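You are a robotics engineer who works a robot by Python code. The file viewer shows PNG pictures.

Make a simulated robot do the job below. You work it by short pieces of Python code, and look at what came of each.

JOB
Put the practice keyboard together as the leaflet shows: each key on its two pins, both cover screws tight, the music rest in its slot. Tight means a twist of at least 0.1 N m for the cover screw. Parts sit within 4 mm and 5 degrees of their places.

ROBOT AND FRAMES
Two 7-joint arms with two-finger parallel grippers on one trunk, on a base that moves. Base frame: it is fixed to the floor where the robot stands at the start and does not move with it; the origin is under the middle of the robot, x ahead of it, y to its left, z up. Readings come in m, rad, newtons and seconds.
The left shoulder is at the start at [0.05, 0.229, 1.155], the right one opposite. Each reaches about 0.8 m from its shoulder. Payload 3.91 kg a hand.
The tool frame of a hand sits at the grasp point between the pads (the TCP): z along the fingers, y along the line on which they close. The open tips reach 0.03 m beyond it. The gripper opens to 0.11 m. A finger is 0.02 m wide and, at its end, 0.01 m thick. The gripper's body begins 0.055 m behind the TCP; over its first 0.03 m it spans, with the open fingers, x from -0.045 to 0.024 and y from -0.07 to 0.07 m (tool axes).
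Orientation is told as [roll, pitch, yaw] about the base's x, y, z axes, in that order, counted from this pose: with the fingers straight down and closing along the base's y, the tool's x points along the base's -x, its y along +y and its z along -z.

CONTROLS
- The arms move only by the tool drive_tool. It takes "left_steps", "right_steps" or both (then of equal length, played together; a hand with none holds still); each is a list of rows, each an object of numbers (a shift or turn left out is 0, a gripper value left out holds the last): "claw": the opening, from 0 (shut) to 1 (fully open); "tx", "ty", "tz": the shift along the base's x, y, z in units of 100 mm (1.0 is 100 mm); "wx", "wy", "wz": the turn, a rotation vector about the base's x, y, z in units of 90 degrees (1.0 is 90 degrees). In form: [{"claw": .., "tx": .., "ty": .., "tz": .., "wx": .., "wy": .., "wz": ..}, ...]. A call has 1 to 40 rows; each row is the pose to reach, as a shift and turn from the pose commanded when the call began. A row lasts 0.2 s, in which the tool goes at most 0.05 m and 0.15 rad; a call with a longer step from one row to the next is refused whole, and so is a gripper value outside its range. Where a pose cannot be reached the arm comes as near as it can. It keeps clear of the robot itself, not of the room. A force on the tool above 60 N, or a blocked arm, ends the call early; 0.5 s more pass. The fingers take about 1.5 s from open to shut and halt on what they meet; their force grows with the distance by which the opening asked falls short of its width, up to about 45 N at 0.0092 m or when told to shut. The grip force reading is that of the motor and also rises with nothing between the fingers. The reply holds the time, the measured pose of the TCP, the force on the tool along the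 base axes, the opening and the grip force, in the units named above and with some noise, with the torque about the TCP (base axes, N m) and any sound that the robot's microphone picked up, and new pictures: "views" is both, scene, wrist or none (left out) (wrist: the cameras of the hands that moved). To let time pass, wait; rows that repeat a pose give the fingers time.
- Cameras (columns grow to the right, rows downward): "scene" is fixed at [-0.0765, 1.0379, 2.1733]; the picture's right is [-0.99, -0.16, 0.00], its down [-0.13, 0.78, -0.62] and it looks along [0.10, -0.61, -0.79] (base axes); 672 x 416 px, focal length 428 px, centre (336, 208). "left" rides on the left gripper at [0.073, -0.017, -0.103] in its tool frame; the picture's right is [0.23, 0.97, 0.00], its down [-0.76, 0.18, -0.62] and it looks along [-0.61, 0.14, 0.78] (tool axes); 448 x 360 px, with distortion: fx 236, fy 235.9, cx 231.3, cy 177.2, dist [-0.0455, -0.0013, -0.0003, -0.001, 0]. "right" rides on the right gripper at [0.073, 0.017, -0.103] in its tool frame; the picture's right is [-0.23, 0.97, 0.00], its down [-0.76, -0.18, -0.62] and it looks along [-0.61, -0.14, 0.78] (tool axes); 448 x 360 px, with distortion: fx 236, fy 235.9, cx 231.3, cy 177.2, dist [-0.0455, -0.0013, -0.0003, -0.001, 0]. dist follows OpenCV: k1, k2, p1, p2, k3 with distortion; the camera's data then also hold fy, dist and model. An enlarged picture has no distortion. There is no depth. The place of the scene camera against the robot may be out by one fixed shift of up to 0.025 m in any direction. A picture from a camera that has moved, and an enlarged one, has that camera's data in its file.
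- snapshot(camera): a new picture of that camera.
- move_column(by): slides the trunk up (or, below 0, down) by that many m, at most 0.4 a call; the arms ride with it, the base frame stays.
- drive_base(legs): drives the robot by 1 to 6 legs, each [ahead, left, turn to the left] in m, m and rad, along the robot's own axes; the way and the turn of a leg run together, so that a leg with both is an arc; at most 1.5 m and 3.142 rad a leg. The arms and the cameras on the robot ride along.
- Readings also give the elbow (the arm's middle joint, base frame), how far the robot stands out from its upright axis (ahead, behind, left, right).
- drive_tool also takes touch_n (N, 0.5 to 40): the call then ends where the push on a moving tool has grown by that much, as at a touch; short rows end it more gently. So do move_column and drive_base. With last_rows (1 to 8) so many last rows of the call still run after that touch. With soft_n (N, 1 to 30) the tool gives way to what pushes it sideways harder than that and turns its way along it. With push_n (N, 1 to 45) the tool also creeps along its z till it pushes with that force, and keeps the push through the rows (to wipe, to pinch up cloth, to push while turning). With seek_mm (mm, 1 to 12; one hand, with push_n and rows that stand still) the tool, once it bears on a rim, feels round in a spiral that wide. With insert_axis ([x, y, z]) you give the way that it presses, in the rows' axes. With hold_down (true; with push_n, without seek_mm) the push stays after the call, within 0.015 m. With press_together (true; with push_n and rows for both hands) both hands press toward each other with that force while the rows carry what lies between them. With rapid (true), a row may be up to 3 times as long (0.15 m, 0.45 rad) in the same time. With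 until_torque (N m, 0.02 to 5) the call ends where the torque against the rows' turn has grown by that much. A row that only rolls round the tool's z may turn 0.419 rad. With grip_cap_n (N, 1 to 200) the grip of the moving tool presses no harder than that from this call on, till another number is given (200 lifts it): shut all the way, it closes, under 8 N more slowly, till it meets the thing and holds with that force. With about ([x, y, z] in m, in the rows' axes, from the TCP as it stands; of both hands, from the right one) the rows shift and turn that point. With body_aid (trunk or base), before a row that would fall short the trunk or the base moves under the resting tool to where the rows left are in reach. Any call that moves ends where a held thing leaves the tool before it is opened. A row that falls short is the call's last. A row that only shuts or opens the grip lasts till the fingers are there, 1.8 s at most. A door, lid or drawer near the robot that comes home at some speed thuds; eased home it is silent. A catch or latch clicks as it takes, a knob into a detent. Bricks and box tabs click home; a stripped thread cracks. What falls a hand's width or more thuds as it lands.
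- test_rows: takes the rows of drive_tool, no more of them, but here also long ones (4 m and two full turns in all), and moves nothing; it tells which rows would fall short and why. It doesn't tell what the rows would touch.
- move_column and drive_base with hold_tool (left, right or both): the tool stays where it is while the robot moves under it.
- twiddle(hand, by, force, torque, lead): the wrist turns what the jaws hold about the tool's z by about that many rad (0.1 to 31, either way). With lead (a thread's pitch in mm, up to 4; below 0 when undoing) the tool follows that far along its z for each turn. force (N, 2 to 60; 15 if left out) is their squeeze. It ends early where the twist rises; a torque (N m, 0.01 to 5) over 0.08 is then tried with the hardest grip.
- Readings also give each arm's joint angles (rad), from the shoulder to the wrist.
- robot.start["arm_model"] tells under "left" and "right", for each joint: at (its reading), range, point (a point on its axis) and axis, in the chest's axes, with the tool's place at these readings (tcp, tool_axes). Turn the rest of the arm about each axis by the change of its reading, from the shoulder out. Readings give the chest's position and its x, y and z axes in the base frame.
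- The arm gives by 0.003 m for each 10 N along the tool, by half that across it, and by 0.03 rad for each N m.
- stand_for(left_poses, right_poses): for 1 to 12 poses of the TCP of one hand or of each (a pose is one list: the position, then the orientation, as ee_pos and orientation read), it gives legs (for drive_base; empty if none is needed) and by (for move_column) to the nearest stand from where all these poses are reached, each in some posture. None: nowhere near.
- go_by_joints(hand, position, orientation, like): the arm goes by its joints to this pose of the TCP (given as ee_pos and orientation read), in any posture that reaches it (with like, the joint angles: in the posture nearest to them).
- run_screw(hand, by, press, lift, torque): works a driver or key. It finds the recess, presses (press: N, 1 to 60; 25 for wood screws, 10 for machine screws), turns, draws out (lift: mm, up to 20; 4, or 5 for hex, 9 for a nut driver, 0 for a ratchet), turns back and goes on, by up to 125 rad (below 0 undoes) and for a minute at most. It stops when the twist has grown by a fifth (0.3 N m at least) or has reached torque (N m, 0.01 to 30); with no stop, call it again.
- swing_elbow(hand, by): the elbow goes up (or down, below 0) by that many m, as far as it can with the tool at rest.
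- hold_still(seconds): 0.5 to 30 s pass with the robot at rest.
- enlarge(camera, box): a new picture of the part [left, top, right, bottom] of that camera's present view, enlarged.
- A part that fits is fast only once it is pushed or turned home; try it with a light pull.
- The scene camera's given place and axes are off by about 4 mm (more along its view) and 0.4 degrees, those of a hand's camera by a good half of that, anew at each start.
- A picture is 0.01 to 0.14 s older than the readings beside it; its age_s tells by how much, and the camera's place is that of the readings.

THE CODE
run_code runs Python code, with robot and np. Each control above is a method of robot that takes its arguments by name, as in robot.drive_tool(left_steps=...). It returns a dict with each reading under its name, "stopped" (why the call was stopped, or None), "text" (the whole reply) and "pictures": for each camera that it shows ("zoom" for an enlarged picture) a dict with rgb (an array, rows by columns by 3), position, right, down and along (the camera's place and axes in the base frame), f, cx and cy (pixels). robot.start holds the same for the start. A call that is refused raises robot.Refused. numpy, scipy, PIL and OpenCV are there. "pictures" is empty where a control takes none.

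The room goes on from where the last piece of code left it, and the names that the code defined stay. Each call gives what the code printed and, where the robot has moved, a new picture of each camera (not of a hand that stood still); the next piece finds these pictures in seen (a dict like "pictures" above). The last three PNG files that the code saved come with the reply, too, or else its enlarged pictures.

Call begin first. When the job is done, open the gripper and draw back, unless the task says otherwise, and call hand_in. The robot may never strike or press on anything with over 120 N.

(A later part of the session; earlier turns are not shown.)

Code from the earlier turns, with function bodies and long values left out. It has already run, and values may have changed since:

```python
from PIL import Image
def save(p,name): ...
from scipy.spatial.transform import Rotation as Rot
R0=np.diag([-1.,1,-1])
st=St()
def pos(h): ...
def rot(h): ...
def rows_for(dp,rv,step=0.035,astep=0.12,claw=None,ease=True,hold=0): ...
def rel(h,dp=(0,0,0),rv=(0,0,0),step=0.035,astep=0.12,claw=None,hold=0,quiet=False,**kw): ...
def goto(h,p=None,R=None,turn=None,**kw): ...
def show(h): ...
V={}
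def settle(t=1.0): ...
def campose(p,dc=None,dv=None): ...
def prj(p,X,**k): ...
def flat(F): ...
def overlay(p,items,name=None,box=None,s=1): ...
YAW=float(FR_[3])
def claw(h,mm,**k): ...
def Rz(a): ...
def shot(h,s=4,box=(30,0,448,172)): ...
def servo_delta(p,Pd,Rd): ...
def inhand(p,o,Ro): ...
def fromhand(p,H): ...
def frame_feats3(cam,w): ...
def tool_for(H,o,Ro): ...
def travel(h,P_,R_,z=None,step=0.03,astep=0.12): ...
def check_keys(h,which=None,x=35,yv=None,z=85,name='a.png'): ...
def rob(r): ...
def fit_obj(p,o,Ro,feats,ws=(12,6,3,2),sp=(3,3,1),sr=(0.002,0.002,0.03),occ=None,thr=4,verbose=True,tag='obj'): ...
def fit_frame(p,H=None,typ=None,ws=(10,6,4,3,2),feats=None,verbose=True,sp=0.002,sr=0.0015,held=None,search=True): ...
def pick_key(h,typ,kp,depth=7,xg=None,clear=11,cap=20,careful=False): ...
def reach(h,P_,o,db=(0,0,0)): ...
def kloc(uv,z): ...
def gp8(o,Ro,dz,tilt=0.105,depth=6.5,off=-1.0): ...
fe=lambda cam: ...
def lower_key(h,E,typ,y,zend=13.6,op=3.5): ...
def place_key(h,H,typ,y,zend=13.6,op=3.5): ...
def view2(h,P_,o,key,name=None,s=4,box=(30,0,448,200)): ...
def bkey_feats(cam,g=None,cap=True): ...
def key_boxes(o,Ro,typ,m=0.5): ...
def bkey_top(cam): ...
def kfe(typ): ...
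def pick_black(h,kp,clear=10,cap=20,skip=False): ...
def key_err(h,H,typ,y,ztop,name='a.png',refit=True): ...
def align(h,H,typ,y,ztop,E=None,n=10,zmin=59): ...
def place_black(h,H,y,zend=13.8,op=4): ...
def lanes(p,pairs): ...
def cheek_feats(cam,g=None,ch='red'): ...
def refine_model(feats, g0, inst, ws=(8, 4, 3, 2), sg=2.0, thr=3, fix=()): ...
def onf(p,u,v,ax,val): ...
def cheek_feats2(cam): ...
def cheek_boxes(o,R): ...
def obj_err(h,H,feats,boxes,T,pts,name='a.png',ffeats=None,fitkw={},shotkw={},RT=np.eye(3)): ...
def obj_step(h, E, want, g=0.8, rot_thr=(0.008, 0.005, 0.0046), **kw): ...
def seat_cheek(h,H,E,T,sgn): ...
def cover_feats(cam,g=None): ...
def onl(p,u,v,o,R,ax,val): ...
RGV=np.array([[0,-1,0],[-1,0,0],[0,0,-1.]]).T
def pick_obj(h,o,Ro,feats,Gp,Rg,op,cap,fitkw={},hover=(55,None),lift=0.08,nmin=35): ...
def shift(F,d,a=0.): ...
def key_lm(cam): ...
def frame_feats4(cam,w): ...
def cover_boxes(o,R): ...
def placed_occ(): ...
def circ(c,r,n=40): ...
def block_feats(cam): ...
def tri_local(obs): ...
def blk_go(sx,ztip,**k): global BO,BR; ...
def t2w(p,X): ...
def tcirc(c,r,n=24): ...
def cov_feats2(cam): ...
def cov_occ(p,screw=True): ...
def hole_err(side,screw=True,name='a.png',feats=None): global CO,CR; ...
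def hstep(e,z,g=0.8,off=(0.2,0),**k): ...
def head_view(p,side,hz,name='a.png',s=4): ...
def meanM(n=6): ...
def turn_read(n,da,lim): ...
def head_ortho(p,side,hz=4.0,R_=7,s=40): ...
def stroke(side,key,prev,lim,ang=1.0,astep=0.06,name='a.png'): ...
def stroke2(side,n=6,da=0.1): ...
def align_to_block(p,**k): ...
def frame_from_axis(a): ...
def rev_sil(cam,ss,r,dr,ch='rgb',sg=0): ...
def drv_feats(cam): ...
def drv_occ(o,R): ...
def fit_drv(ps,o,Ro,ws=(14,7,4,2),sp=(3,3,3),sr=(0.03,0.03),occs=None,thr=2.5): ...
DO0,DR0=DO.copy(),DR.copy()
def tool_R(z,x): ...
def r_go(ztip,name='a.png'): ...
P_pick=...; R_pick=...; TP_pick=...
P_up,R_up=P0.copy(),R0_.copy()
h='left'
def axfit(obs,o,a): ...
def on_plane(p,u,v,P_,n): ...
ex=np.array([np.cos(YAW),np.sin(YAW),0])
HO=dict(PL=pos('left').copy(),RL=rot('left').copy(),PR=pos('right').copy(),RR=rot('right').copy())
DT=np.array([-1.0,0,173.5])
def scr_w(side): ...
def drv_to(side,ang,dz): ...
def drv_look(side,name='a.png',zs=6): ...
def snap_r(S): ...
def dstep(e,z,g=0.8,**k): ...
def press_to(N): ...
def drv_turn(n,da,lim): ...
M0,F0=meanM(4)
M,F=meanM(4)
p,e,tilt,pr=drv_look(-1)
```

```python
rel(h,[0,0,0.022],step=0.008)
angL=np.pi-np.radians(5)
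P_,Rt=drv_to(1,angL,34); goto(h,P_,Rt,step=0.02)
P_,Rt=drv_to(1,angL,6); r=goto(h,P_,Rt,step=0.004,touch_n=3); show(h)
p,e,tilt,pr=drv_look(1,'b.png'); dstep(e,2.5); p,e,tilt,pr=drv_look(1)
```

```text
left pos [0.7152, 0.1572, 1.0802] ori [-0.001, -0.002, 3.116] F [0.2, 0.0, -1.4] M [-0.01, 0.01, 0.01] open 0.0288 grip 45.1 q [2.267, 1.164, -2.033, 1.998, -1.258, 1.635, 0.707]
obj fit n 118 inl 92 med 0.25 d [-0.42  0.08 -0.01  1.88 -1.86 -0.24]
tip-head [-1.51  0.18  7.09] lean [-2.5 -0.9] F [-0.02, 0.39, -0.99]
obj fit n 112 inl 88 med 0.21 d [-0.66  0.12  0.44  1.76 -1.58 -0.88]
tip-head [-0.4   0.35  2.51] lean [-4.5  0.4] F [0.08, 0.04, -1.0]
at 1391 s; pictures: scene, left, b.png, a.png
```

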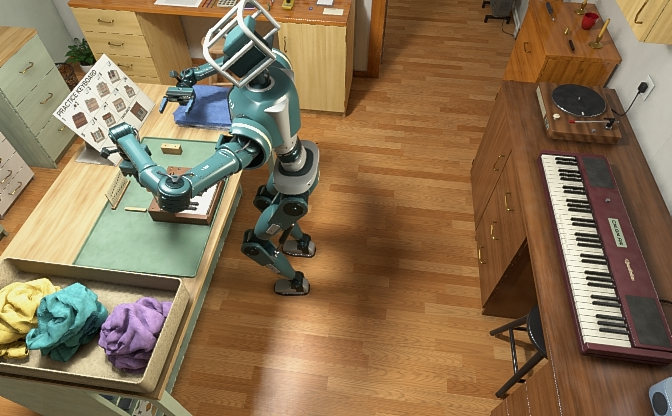

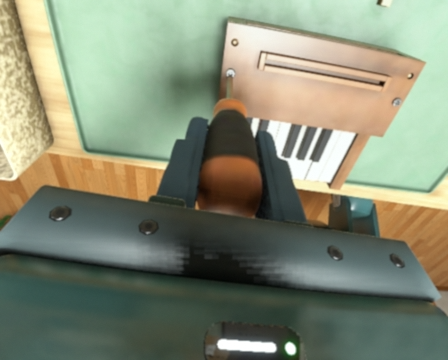

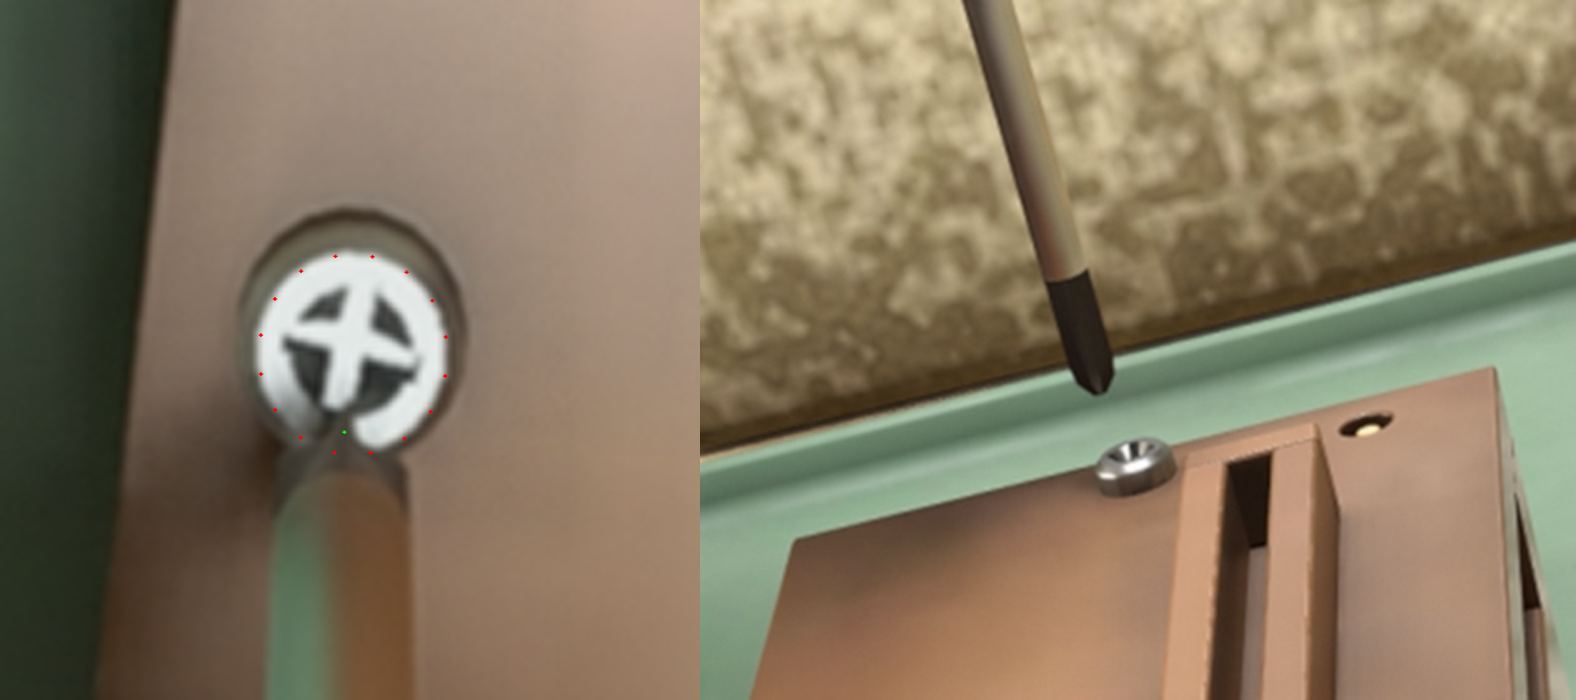

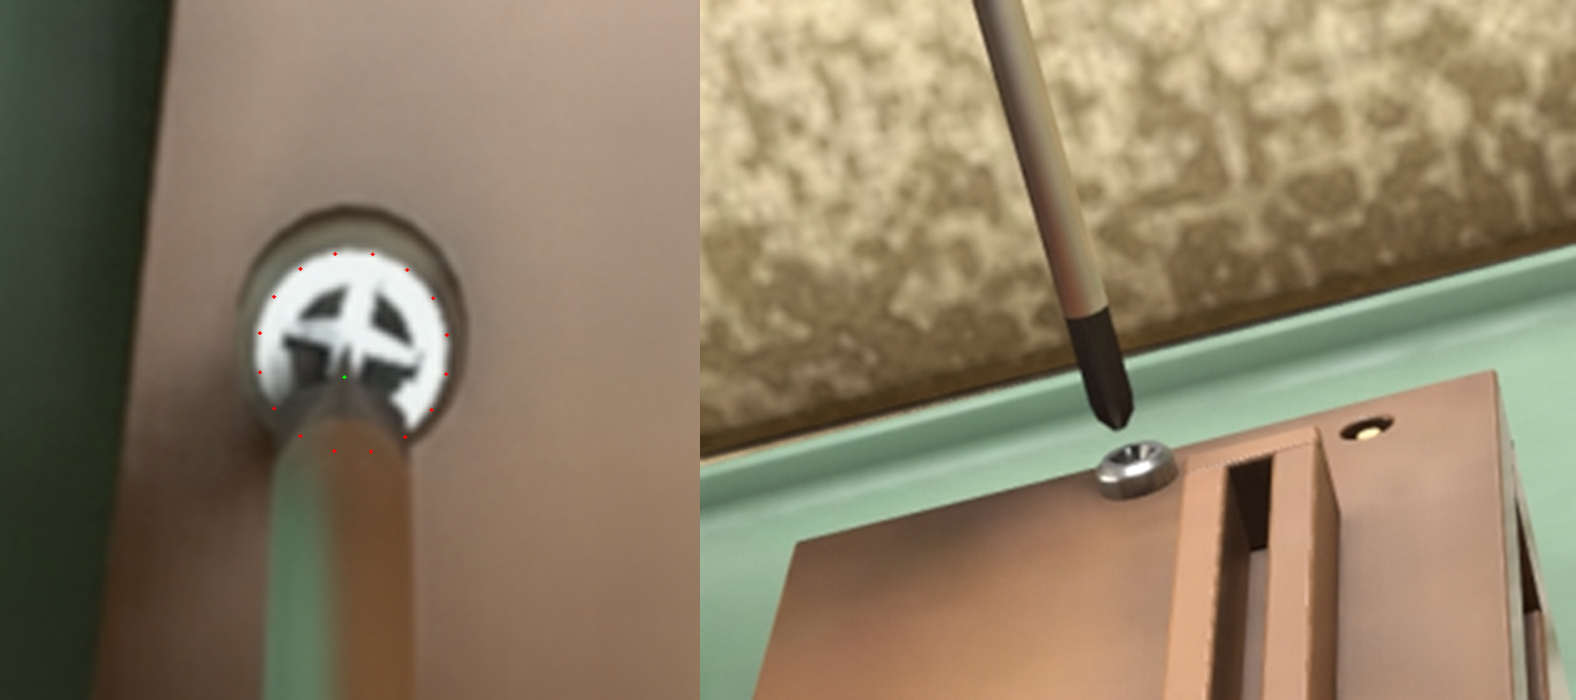

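```python
r=dstep(e+[-0.3,0,0],-6,step=0.0007,touch_n=4); p,e,tilt,pr=drv_look(1,'b.png')
assert e[2]<-1.0
print(press_to(9)); M0,F0=meanM(4); print(M0,F0)
drv_turn(14,0.05,0.17)
p,e,tilt,pr=drv_look(1)
```

```text
STOPPED stopped in row 12 (left hand): the force on the tool changed by as much as was asked; the commanded pose now lies on the row's line, as far along as the tool got
obj fit n 110 inl 86 med 0.21 d [-0.35  0.01 -1.07  1.78 -2.04 -2.18]
tip-head [ 0.22  0.08 -3.18] lean [-2.4  0.3] F [0.3, -0.26, 0.44]
8.59
[ 0.09    0.0725 -0.045 ] [-0.25   0.175  8.275]
0.05 3.066 z 1.0694 now 0.05 M [0.04  0.05  0.037] F [-0.3  0.2  8.5] []
0.1 3.019 z 1.0691 now 0.02 M [0.053 0.04  0.037] F [-0.5 -0.2  8.9] []
0.15 2.967 z 1.0691 now 0.02 M [0.047 0.027 0.017] F [-0.2  0.2  6.7] []
0.2 2.922 z 1.0695 now 0.07 M [ 0.03  -0.067  0.023] F [0.3 0.  6.4] []
0.25 2.87 z 1.0696 now 0.19 M [ 0.103 -0.02   0.13 ] F [-0.1 -0.1  8.5] []
0.3 2.825 z 1.0689 now 0.19 M [ 0.037 -0.03   0.133] F [-0.1  0.5  6.3] []
0.35 2.771 z 1.0694 now 0.17 M [-0.023  0.067  0.167] F [-0.4 -0.4  8.7] []
0.4 2.726 z 1.0694 now 0.24 M [-0.03   0.04   0.137] F [-0.4 -0.1  6.7] []
obj fit n 81 inl 69 med 0.18 d [-0.36 -0.97  0.27  1.09 -3.16 -2.82]
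tip-head [ 0.21 -0.1  -3.87] lean [-4.3 -7. ] F [-0.03, -0.44, 6.37]
at 1419 s; pictures: scene, left, b.png, a.png
```

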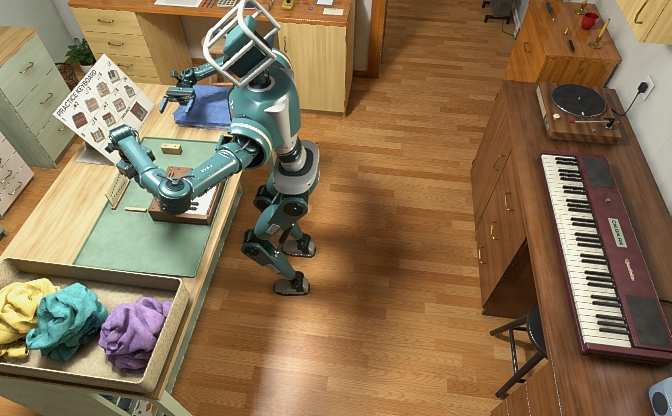

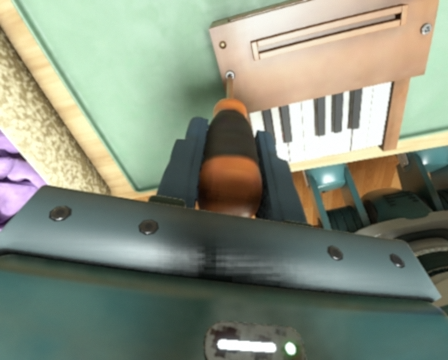

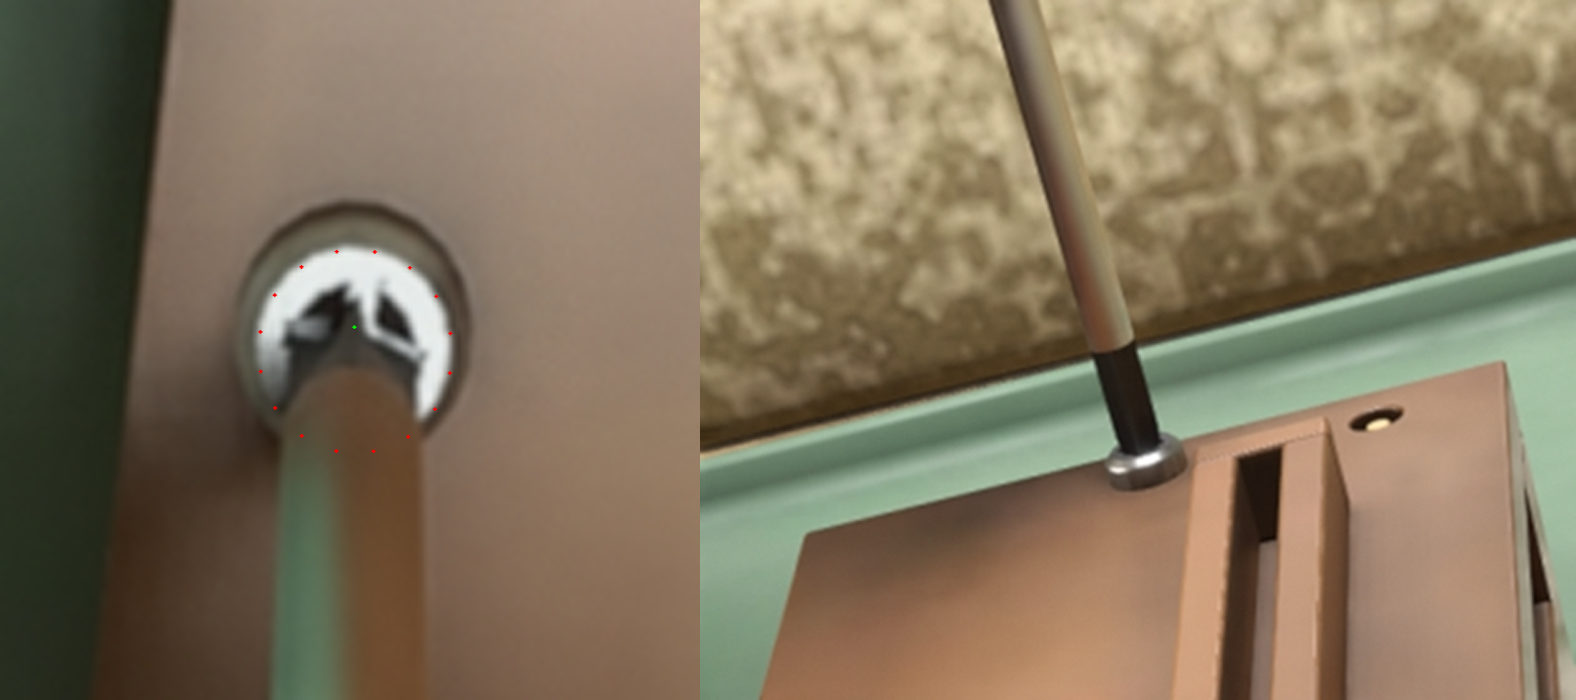

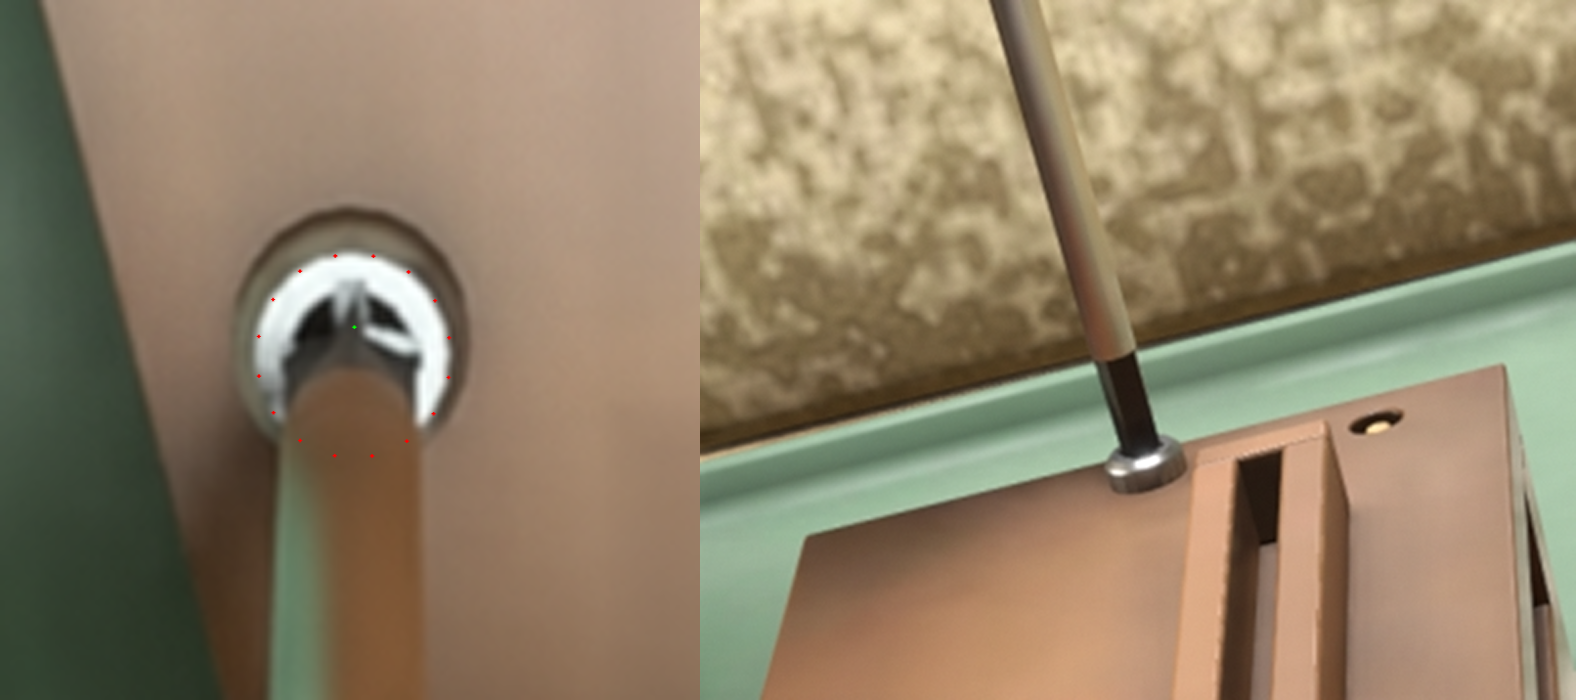

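```python
drv_turn(3,0.05,0.195)
rel(h,[0,0,0],[0,0,0.1],astep=0.034,about=[float(v) for v in rot(h)@DT/1000]); M,F=meanM(3); print('eased',M,F)
rel(h,[0,0,0.018],step=0.003); M,F=meanM(3); print('free',M,F)
p,e,tilt,pr=drv_look(1); V['sL5']=p
Image.fromarray(np.hstack([head_ortho(V['sL1'],1),head_ortho(p,1)])).save('b.png')
```

```text
0.05 2.67 z 1.0697 now 0.21 M [0.047 0.007 0.12 ] F [ 0.  -0.4  6.3] []
0.1 2.624 z 1.0703 now 0.2 M [0.067 0.077 0.17 ] F [-0.2  0.5  6.6] []
0.15 2.574 z 1.0683 now 0.21 M [0.08 0.04 0.16] F [-0.9  0.5  7. ] []
eased [-0.0267  0.0033 -0.0167] [0.0333 0.2333 6.8333]
free [-0.01   -0.0267  0.0067] [ 0.3667 -0.0667 -0.5333]
obj fit n 81 inl 69 med 0.23 d [ 0.1  -0.78  0.06  1.03 -2.63 -2.82]
tip-head [-0.22 -0.17 10.78] lean [-1.7 -2.4] F [-0.38, 0.06, -0.79]
at 1432 s; pictures: scene, left, a.png, b.png
```

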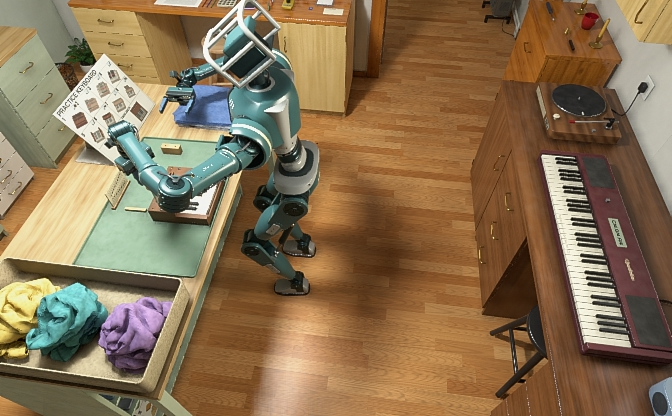

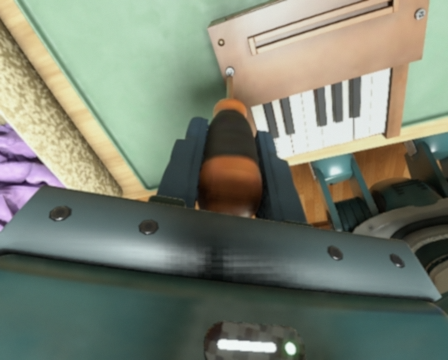

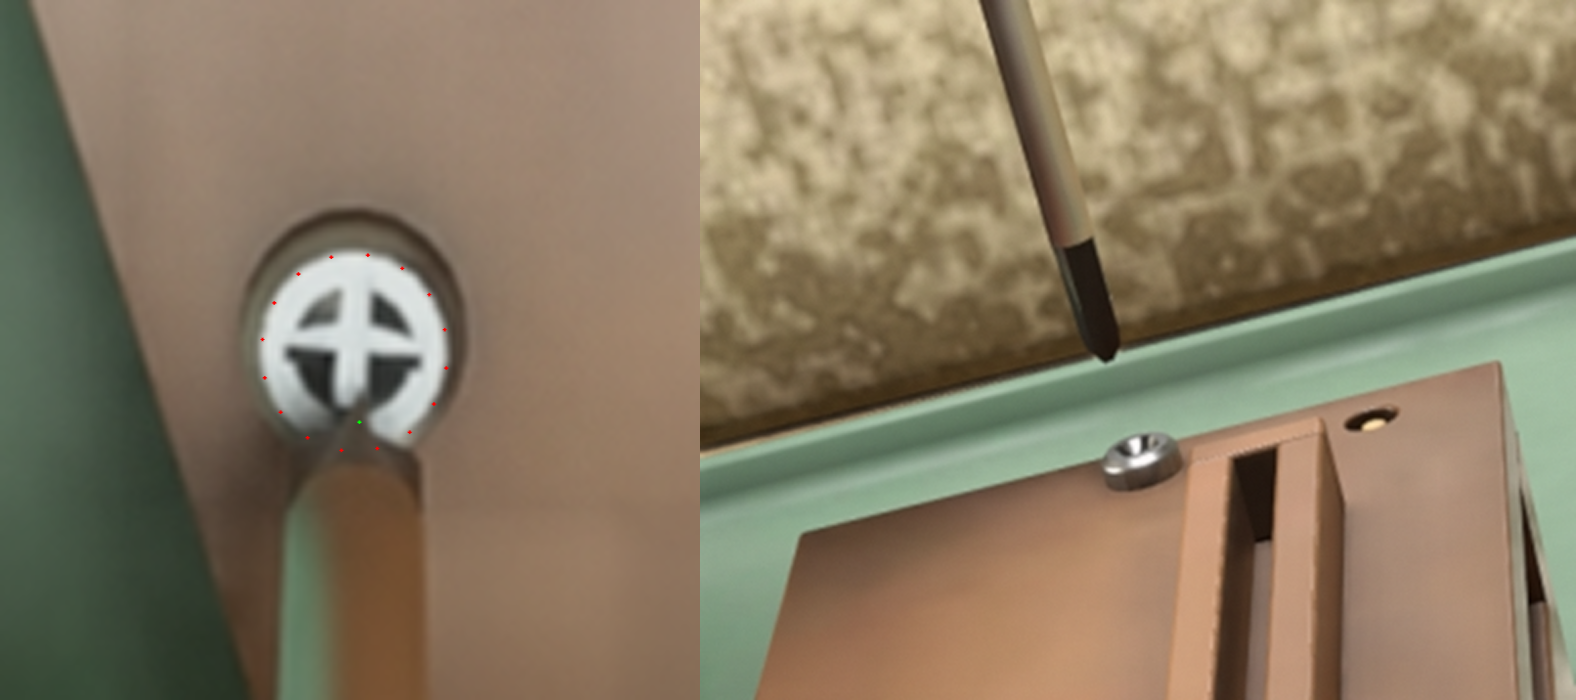

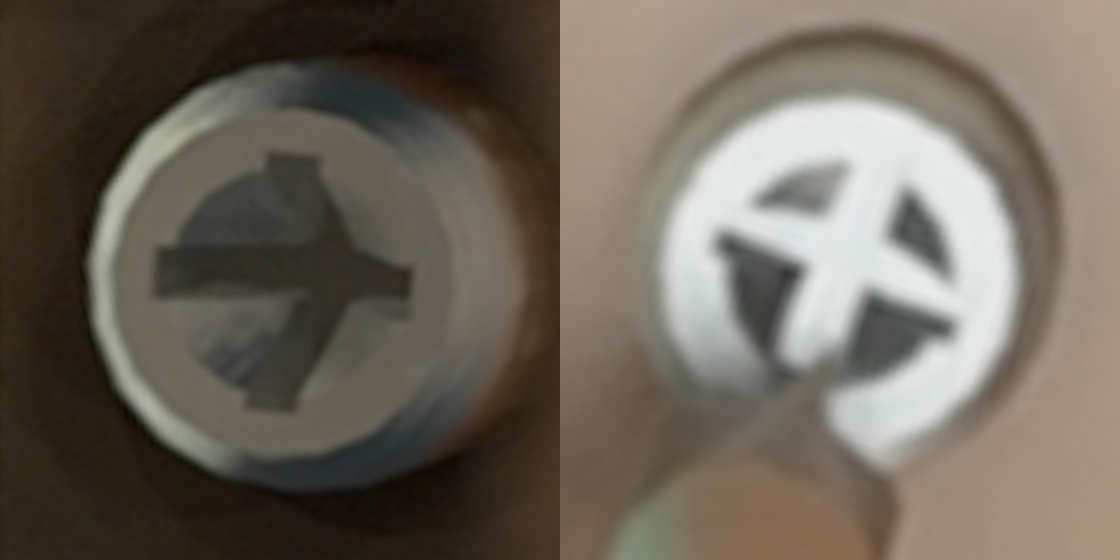

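```python
rel(h,[0,0,1.105-pos(h)[2]],step=0.008)
goto(h,[0.76,-0.03,1.105],Rz(YAW+1.4)@R0,step=0.02)
goto(h,HO['PL']+[0,0,0.001],HO['RL'],step=0.02); settle(0.6); show(h)
claw('right',34)
goto('right',HO['PR']-HO['RR'][:,2]*0.06,HO['RR'],step=0.01)
r=goto('right',HO['PR'],HO['RR'],step=0.004,touch_n=3); show('right')
pr=shot('right',s=4,box=(130,0,300,172)); Image.fromarray(np.hstack([V['r_ho']['rgb'][:680,100:600],pr['rgb'][:680,100:600]])).save('b.png')
p=shot(h,s=4,box=(110,40,380,200)); Image.fromarray(np.hstack([V['h5']['rgb'][:500,200:700],p['rgb'][:500,200:700]])).save('a.png')
```

```text
left pos [0.7992, -0.2003, 1.1029] ori [-0.016, 0.004, 0.054] F [0.6, -0.5, -0.9] M [-0.02, -0.05, 0.02] open 0.0288 grip 45.1 q [1.897, 0.072, -1.593, 1.325, -1.246, 1.637, -1.874]
right pos [0.7991, -0.218, 1.02] ori [-0.057, 1.489, -1.569] F [0.2, -0.5, -0.6] M [0.02, 0.01, 0.0] open 0.0342 grip 0.1 q [0.986, 0.888, -1.196, 1.738, -0.45, 0.791, -1.532]
at 1446 s; pictures: scene, right, left, b.png, a.png
```

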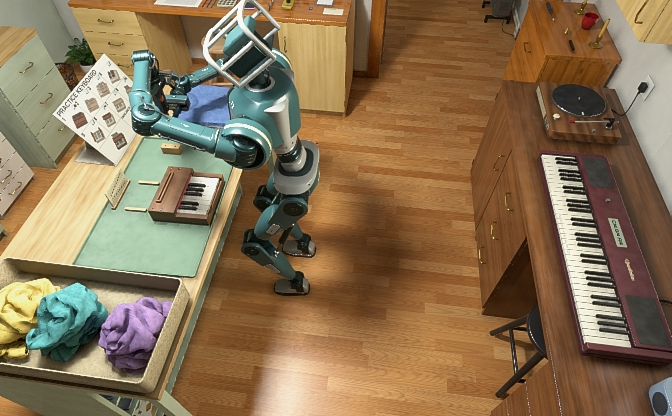

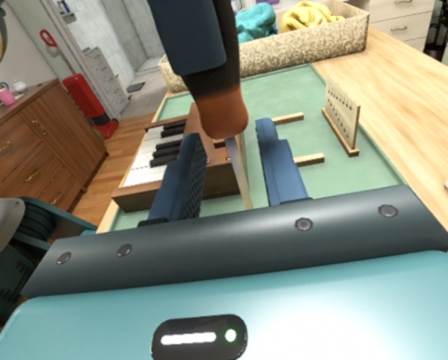

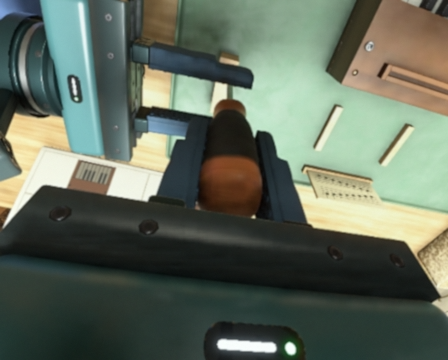

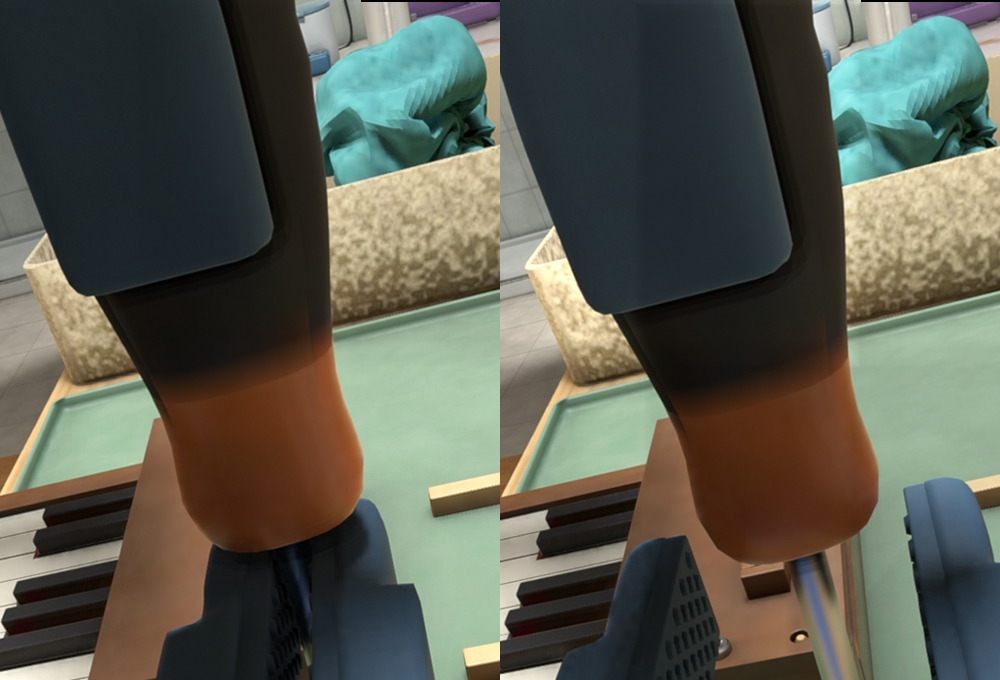

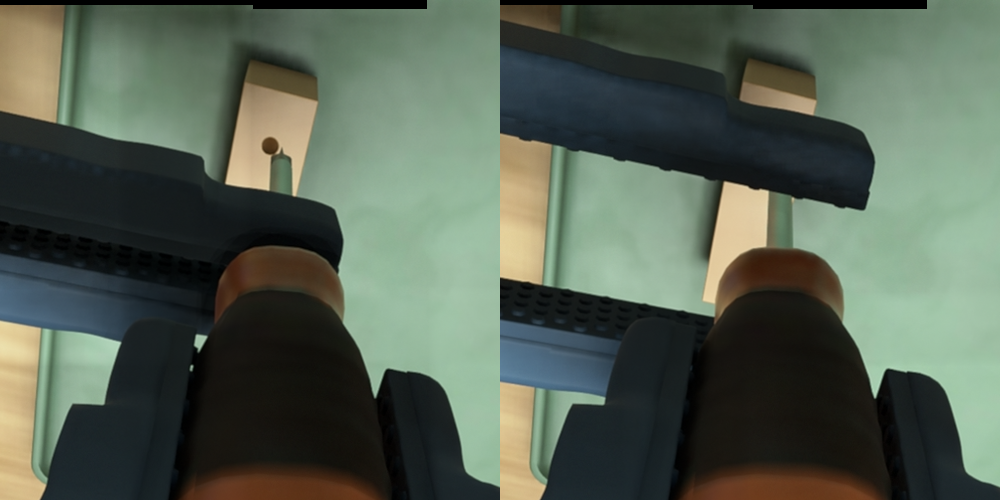

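```python
rel('right',-HO['RR'][:,2]*0.003+ex*0.0017,step=0.001,touch_n=3)
claw('right',14)
pr=shot('right',s=4,box=(130,0,300,172)); Image.fromarray(np.hstack([V['r_ho']['rgb'][:680,100:600],pr['rgb'][:680,100:600]])).save('b.png'); show('right')
```

```text
right pos [0.8018, -0.2213, 1.021] ori [-0.058, 1.488, -1.571] F [-0.1, 0.1, 0.7] M [0.0, 0.0, 0.01] open 0.0141 grip 0.0 q [0.986, 0.888, -1.192, 1.73, -0.449, 0.803, -1.532]
at 1448 s; pictures: scene, right, b.png
```

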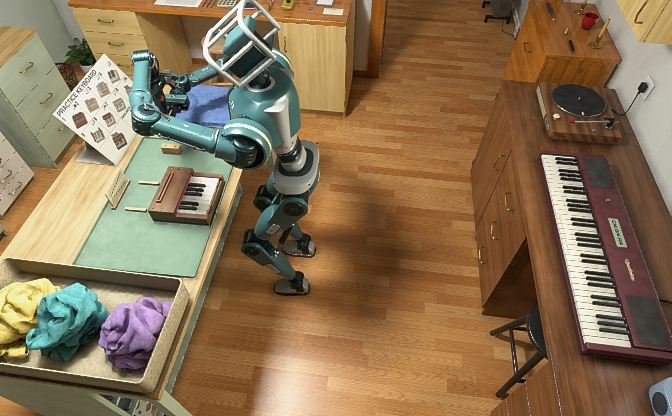

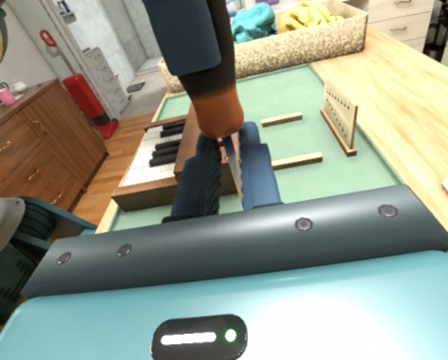

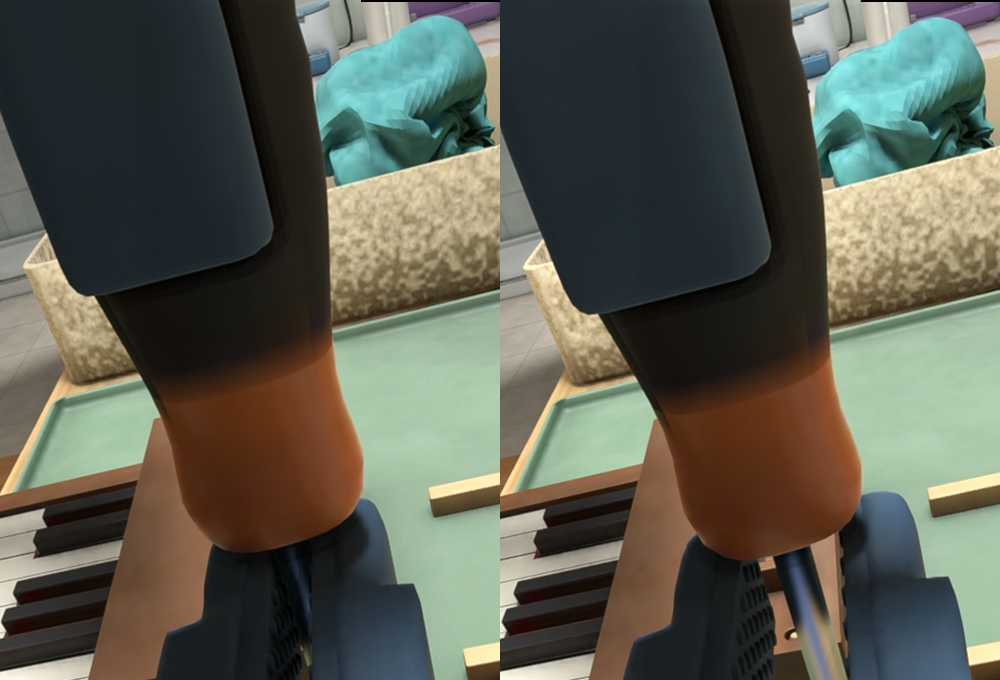

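```python
claw('right',0,grip_cap_n=200); r=settle(1.0); show('right'); print(r['left_mean force'],r['right_mean force'])
assert 0.004<r['right_opening']<0.007 and r['right_grasp_force']>35
claw(h,50); r=settle(0.8); print(r['left_mean force'],r['right_mean force'])
rel(h,-rot(h)[:,2]*0.08,step=0.008,touch_n=4); show(h)
pr=shot('right',s=4,box=(130,0,300,172)); Image.fromarray(np.hstack([V['r_ho']['rgb'][:680,100:600],pr['rgb'][:680,100:600]])).save('b.png')
goto(h,[0.74,0.08,1.18],Rz(YAW)@RGV,step=0.025); goto(h,[0.74,0.10,1.08],Rz(YAW)@RGV,step=0.025); show(h)
```

```text
right pos [0.8016, -0.2212, 1.021] ori [-0.033, 1.489, -1.543] F [-0.6, -0.8, -0.1] M [0.04, -0.07, 0.05] open 0.0052 grip 44.9 q [0.986, 0.888, -1.192, 1.73, -0.449, 0.805, -1.534]
[0.86, 0.08, -1.11] [-1.26, -0.09, 0.05]
[-0.23, 0.13, -0.03] [0.27, 0.54, -0.28]
left pos [0.7996, -0.1974, 1.1813] ori [-0.016, 0.002, 0.054] F [0.1, 0.3, -0.9] M [-0.01, -0.02, 0.01] open 0.0498 grip 0.1 q [2.021, 0.031, -1.527, 1.169, -1.164, 1.777, -1.941]
left pos [0.7419, 0.0982, 1.0802] ori [0.005, -0.001, 1.631] F [0.0, 0.2, -0.3] M [0.0, -0.02, 0.0] open 0.0498 grip 0.1 q [2.07, 0.995, -1.84, 1.948, -1.262, 1.621, -0.637]
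at 1460 s; pictures: scene, right, left, b.png
```

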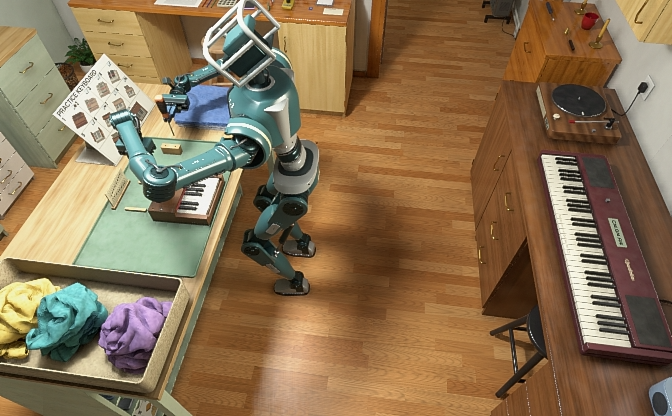

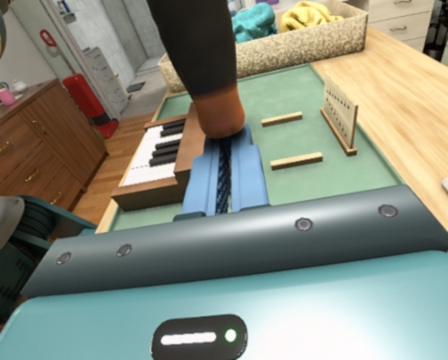

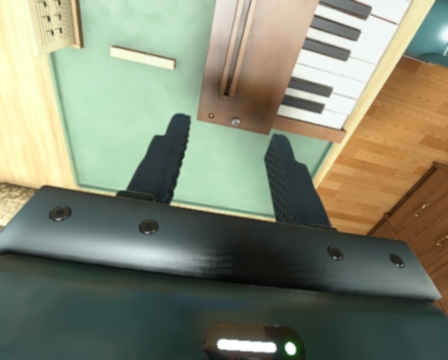

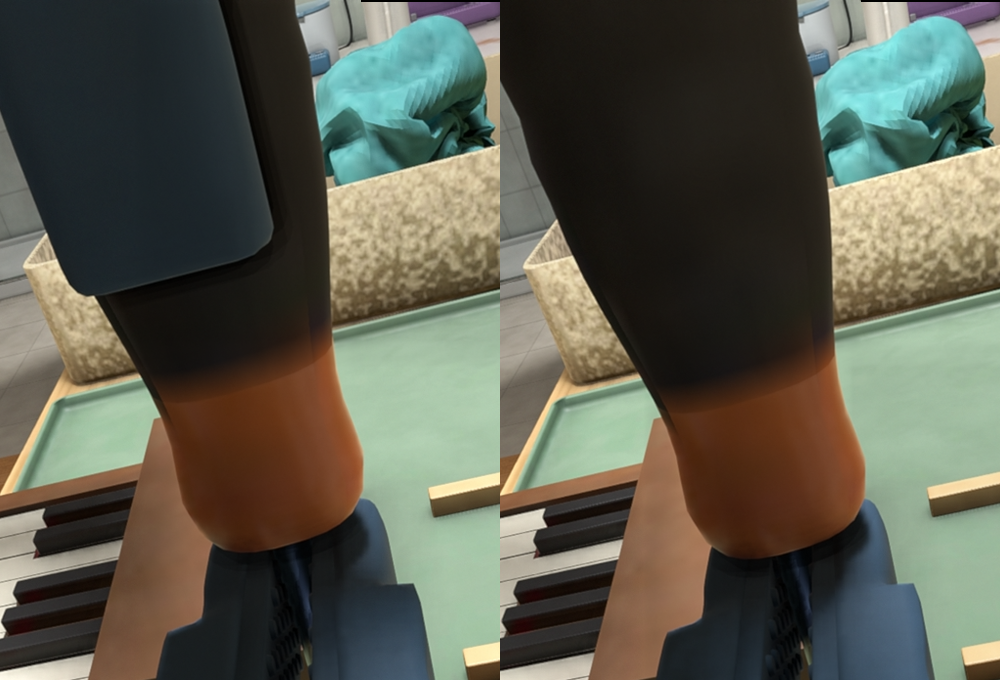

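```python
dp=P_up-pos('right'); rv=Rot.from_matrix(R_up@rot('right').T).as_rotvec()
print(robot.test_rows(right_steps=rows_for(dp,rv,0.02,0.07))['text'])
for i in range(3):
    r=rel('right',dp/3,rv/3,step=0.02,astep=0.07); print(st.r['right_elbow'],r['stopped'])
show('right')
goto('right',P_pick+[0,0,0.10],R_pick,step=0.015); r=goto('right',P_pick+[0,0,0.02],R_pick,step=0.008,touch_n=4); show('right')
p=shot('right',s=4,box=(60,0,400,172)); align_to_block(p)
dp,rv=servo_delta(p,*TP_pick); print(dp*1000,rv*1000)
Image.fromarray(np.hstack([V['r_lift']['rgb'][:690,200:1200],p['rgb'][:690,200:1200]])).save('a.png')
```

```text
every row is in reach
[0.6518, -0.5742, 1.1038] None
[0.6884, -0.5258, 1.1583] None
[0.6998, -0.4957, 1.2] None
right pos [0.8733, -0.2482, 1.0292] ori [0.003, -0.002, 0.052] F [0.0, -0.5, -0.6] M [0.02, 0.01, 0.02] open 0.0052 grip 44.9 q [1.684, 0.428, -1.574, 1.396, -1.475, 1.627, -2.173]
right pos [0.8939, -0.2463, 0.8753] ori [0.001, -0.004, 0.053] F [0.3, 0.0, -1.2] M [0.02, -0.04, 0.01] open 0.0052 grip 45.2 q [1.473, 0.356, -1.73, 1.243, -1.6, 1.356, -2.248]
obj fit n 59 inl 55 med 0.12 d [ 1.76 -0.35 -2.66 -1.03  0.26 -2.5 ]
[ -0.8442  -1.3476 -20.4959] [-2.6714 -0.2081  0.6782]
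at 1474 s; pictures: scene, right, a.png
```

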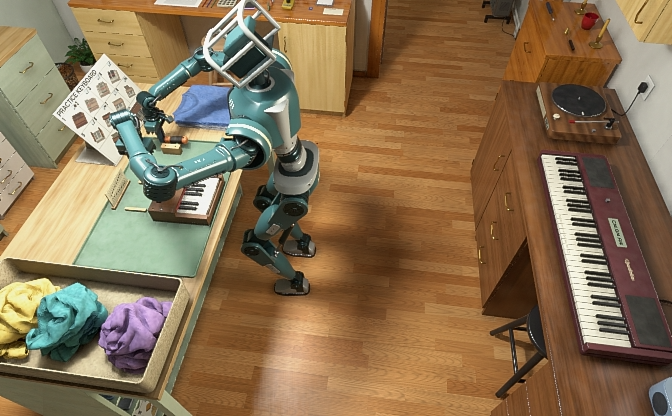

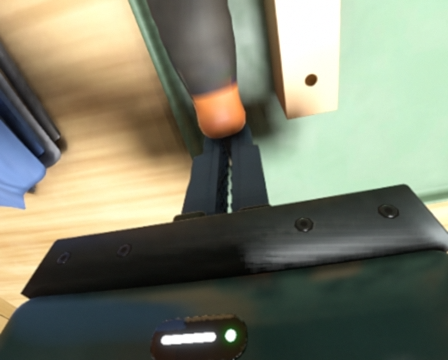

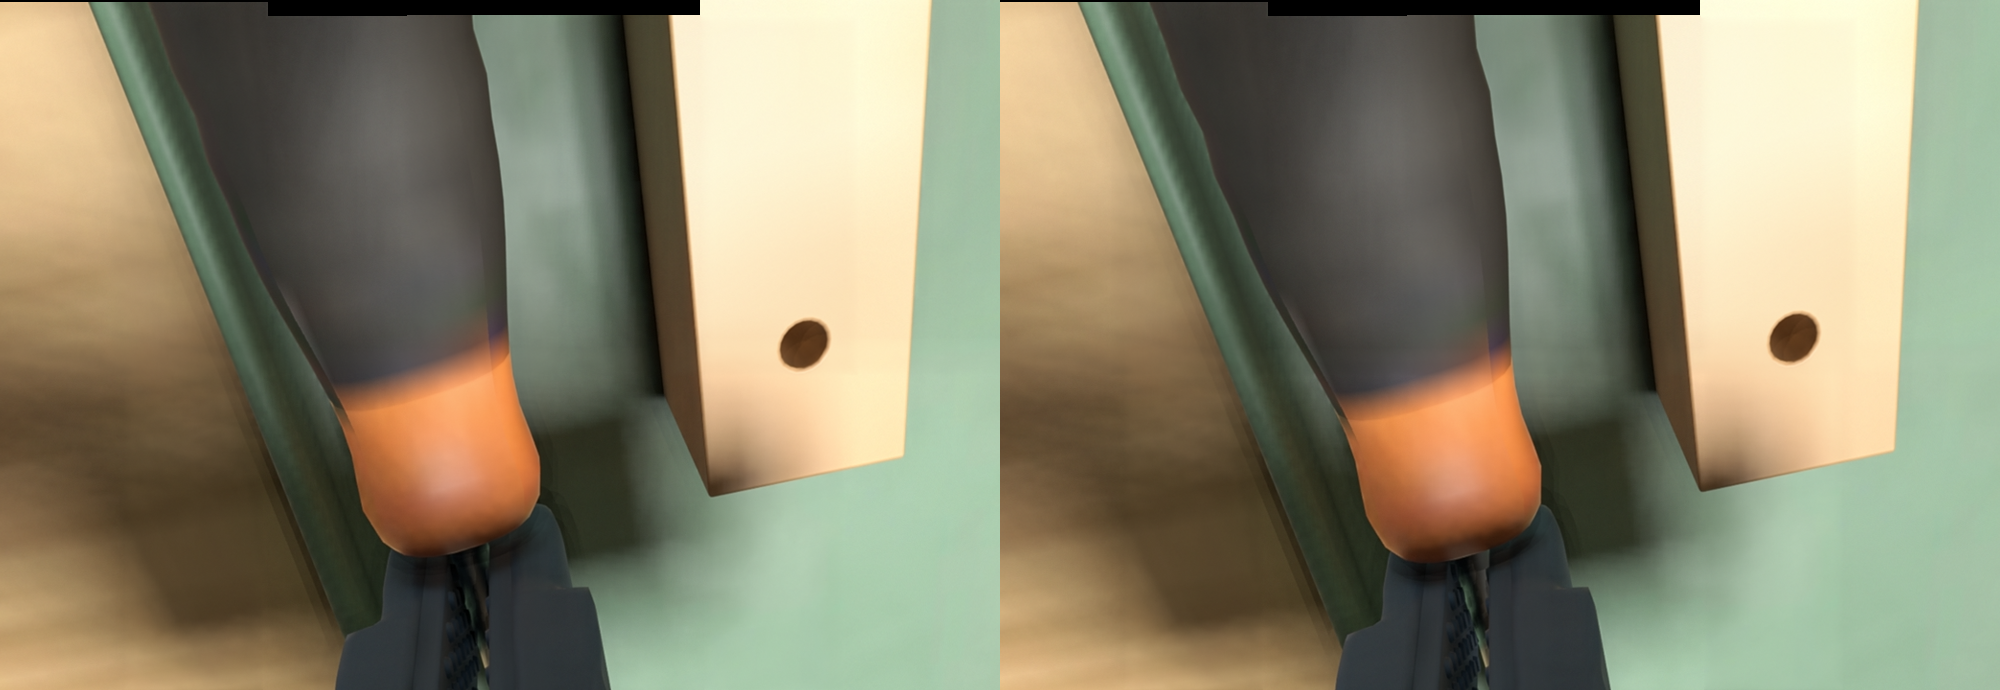

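```python
rel('right',dp+[0,0,0.005],step=0.003,touch_n=3)
r=rel('right',[0,0,-0.006],step=0.0008,touch_n=2.5); show('right')
claw('right',16); settle(1.0)
p=shot('right',s=4,box=(60,0,400,172)); save(p,'b.png')
rel('right',[0.001,0,0.03],step=0.004,touch_n=4); rel('right',[0,0,0.08],step=0.015)
p=shot('right',s=3,box=(60,0,400,190)); align_to_block(p); c,_=campose(p)
overlay(p,[(prj(p,DO0+flat(drv_feats((c-DO0)@DR0*1000))[0]@DR0.T/1000),(255,0,0))],'a.png')
```

```text
STOPPED stopped in row 7 (right hand): the force on the tool changed by as much as was asked; the commanded pose now lies on the row's line, as far along as the tool got
right pos [0.8936, -0.2476, 0.8561] ori [0.001, -0.003, 0.053] F [-0.4, -1.2, 0.0] M [-0.01, -0.01, 0.01] open 0.0052 grip 45.3 q [1.44, 0.349, -1.74, 1.222, -1.618, 1.325, -2.255]
obj fit n 58 inl 57 med 0.06 d [ 0.55 -2.89 -3.18 -0.97 -0.13 -3.29]
at 1483 s; pictures: scene, right, b.png, a.png
```

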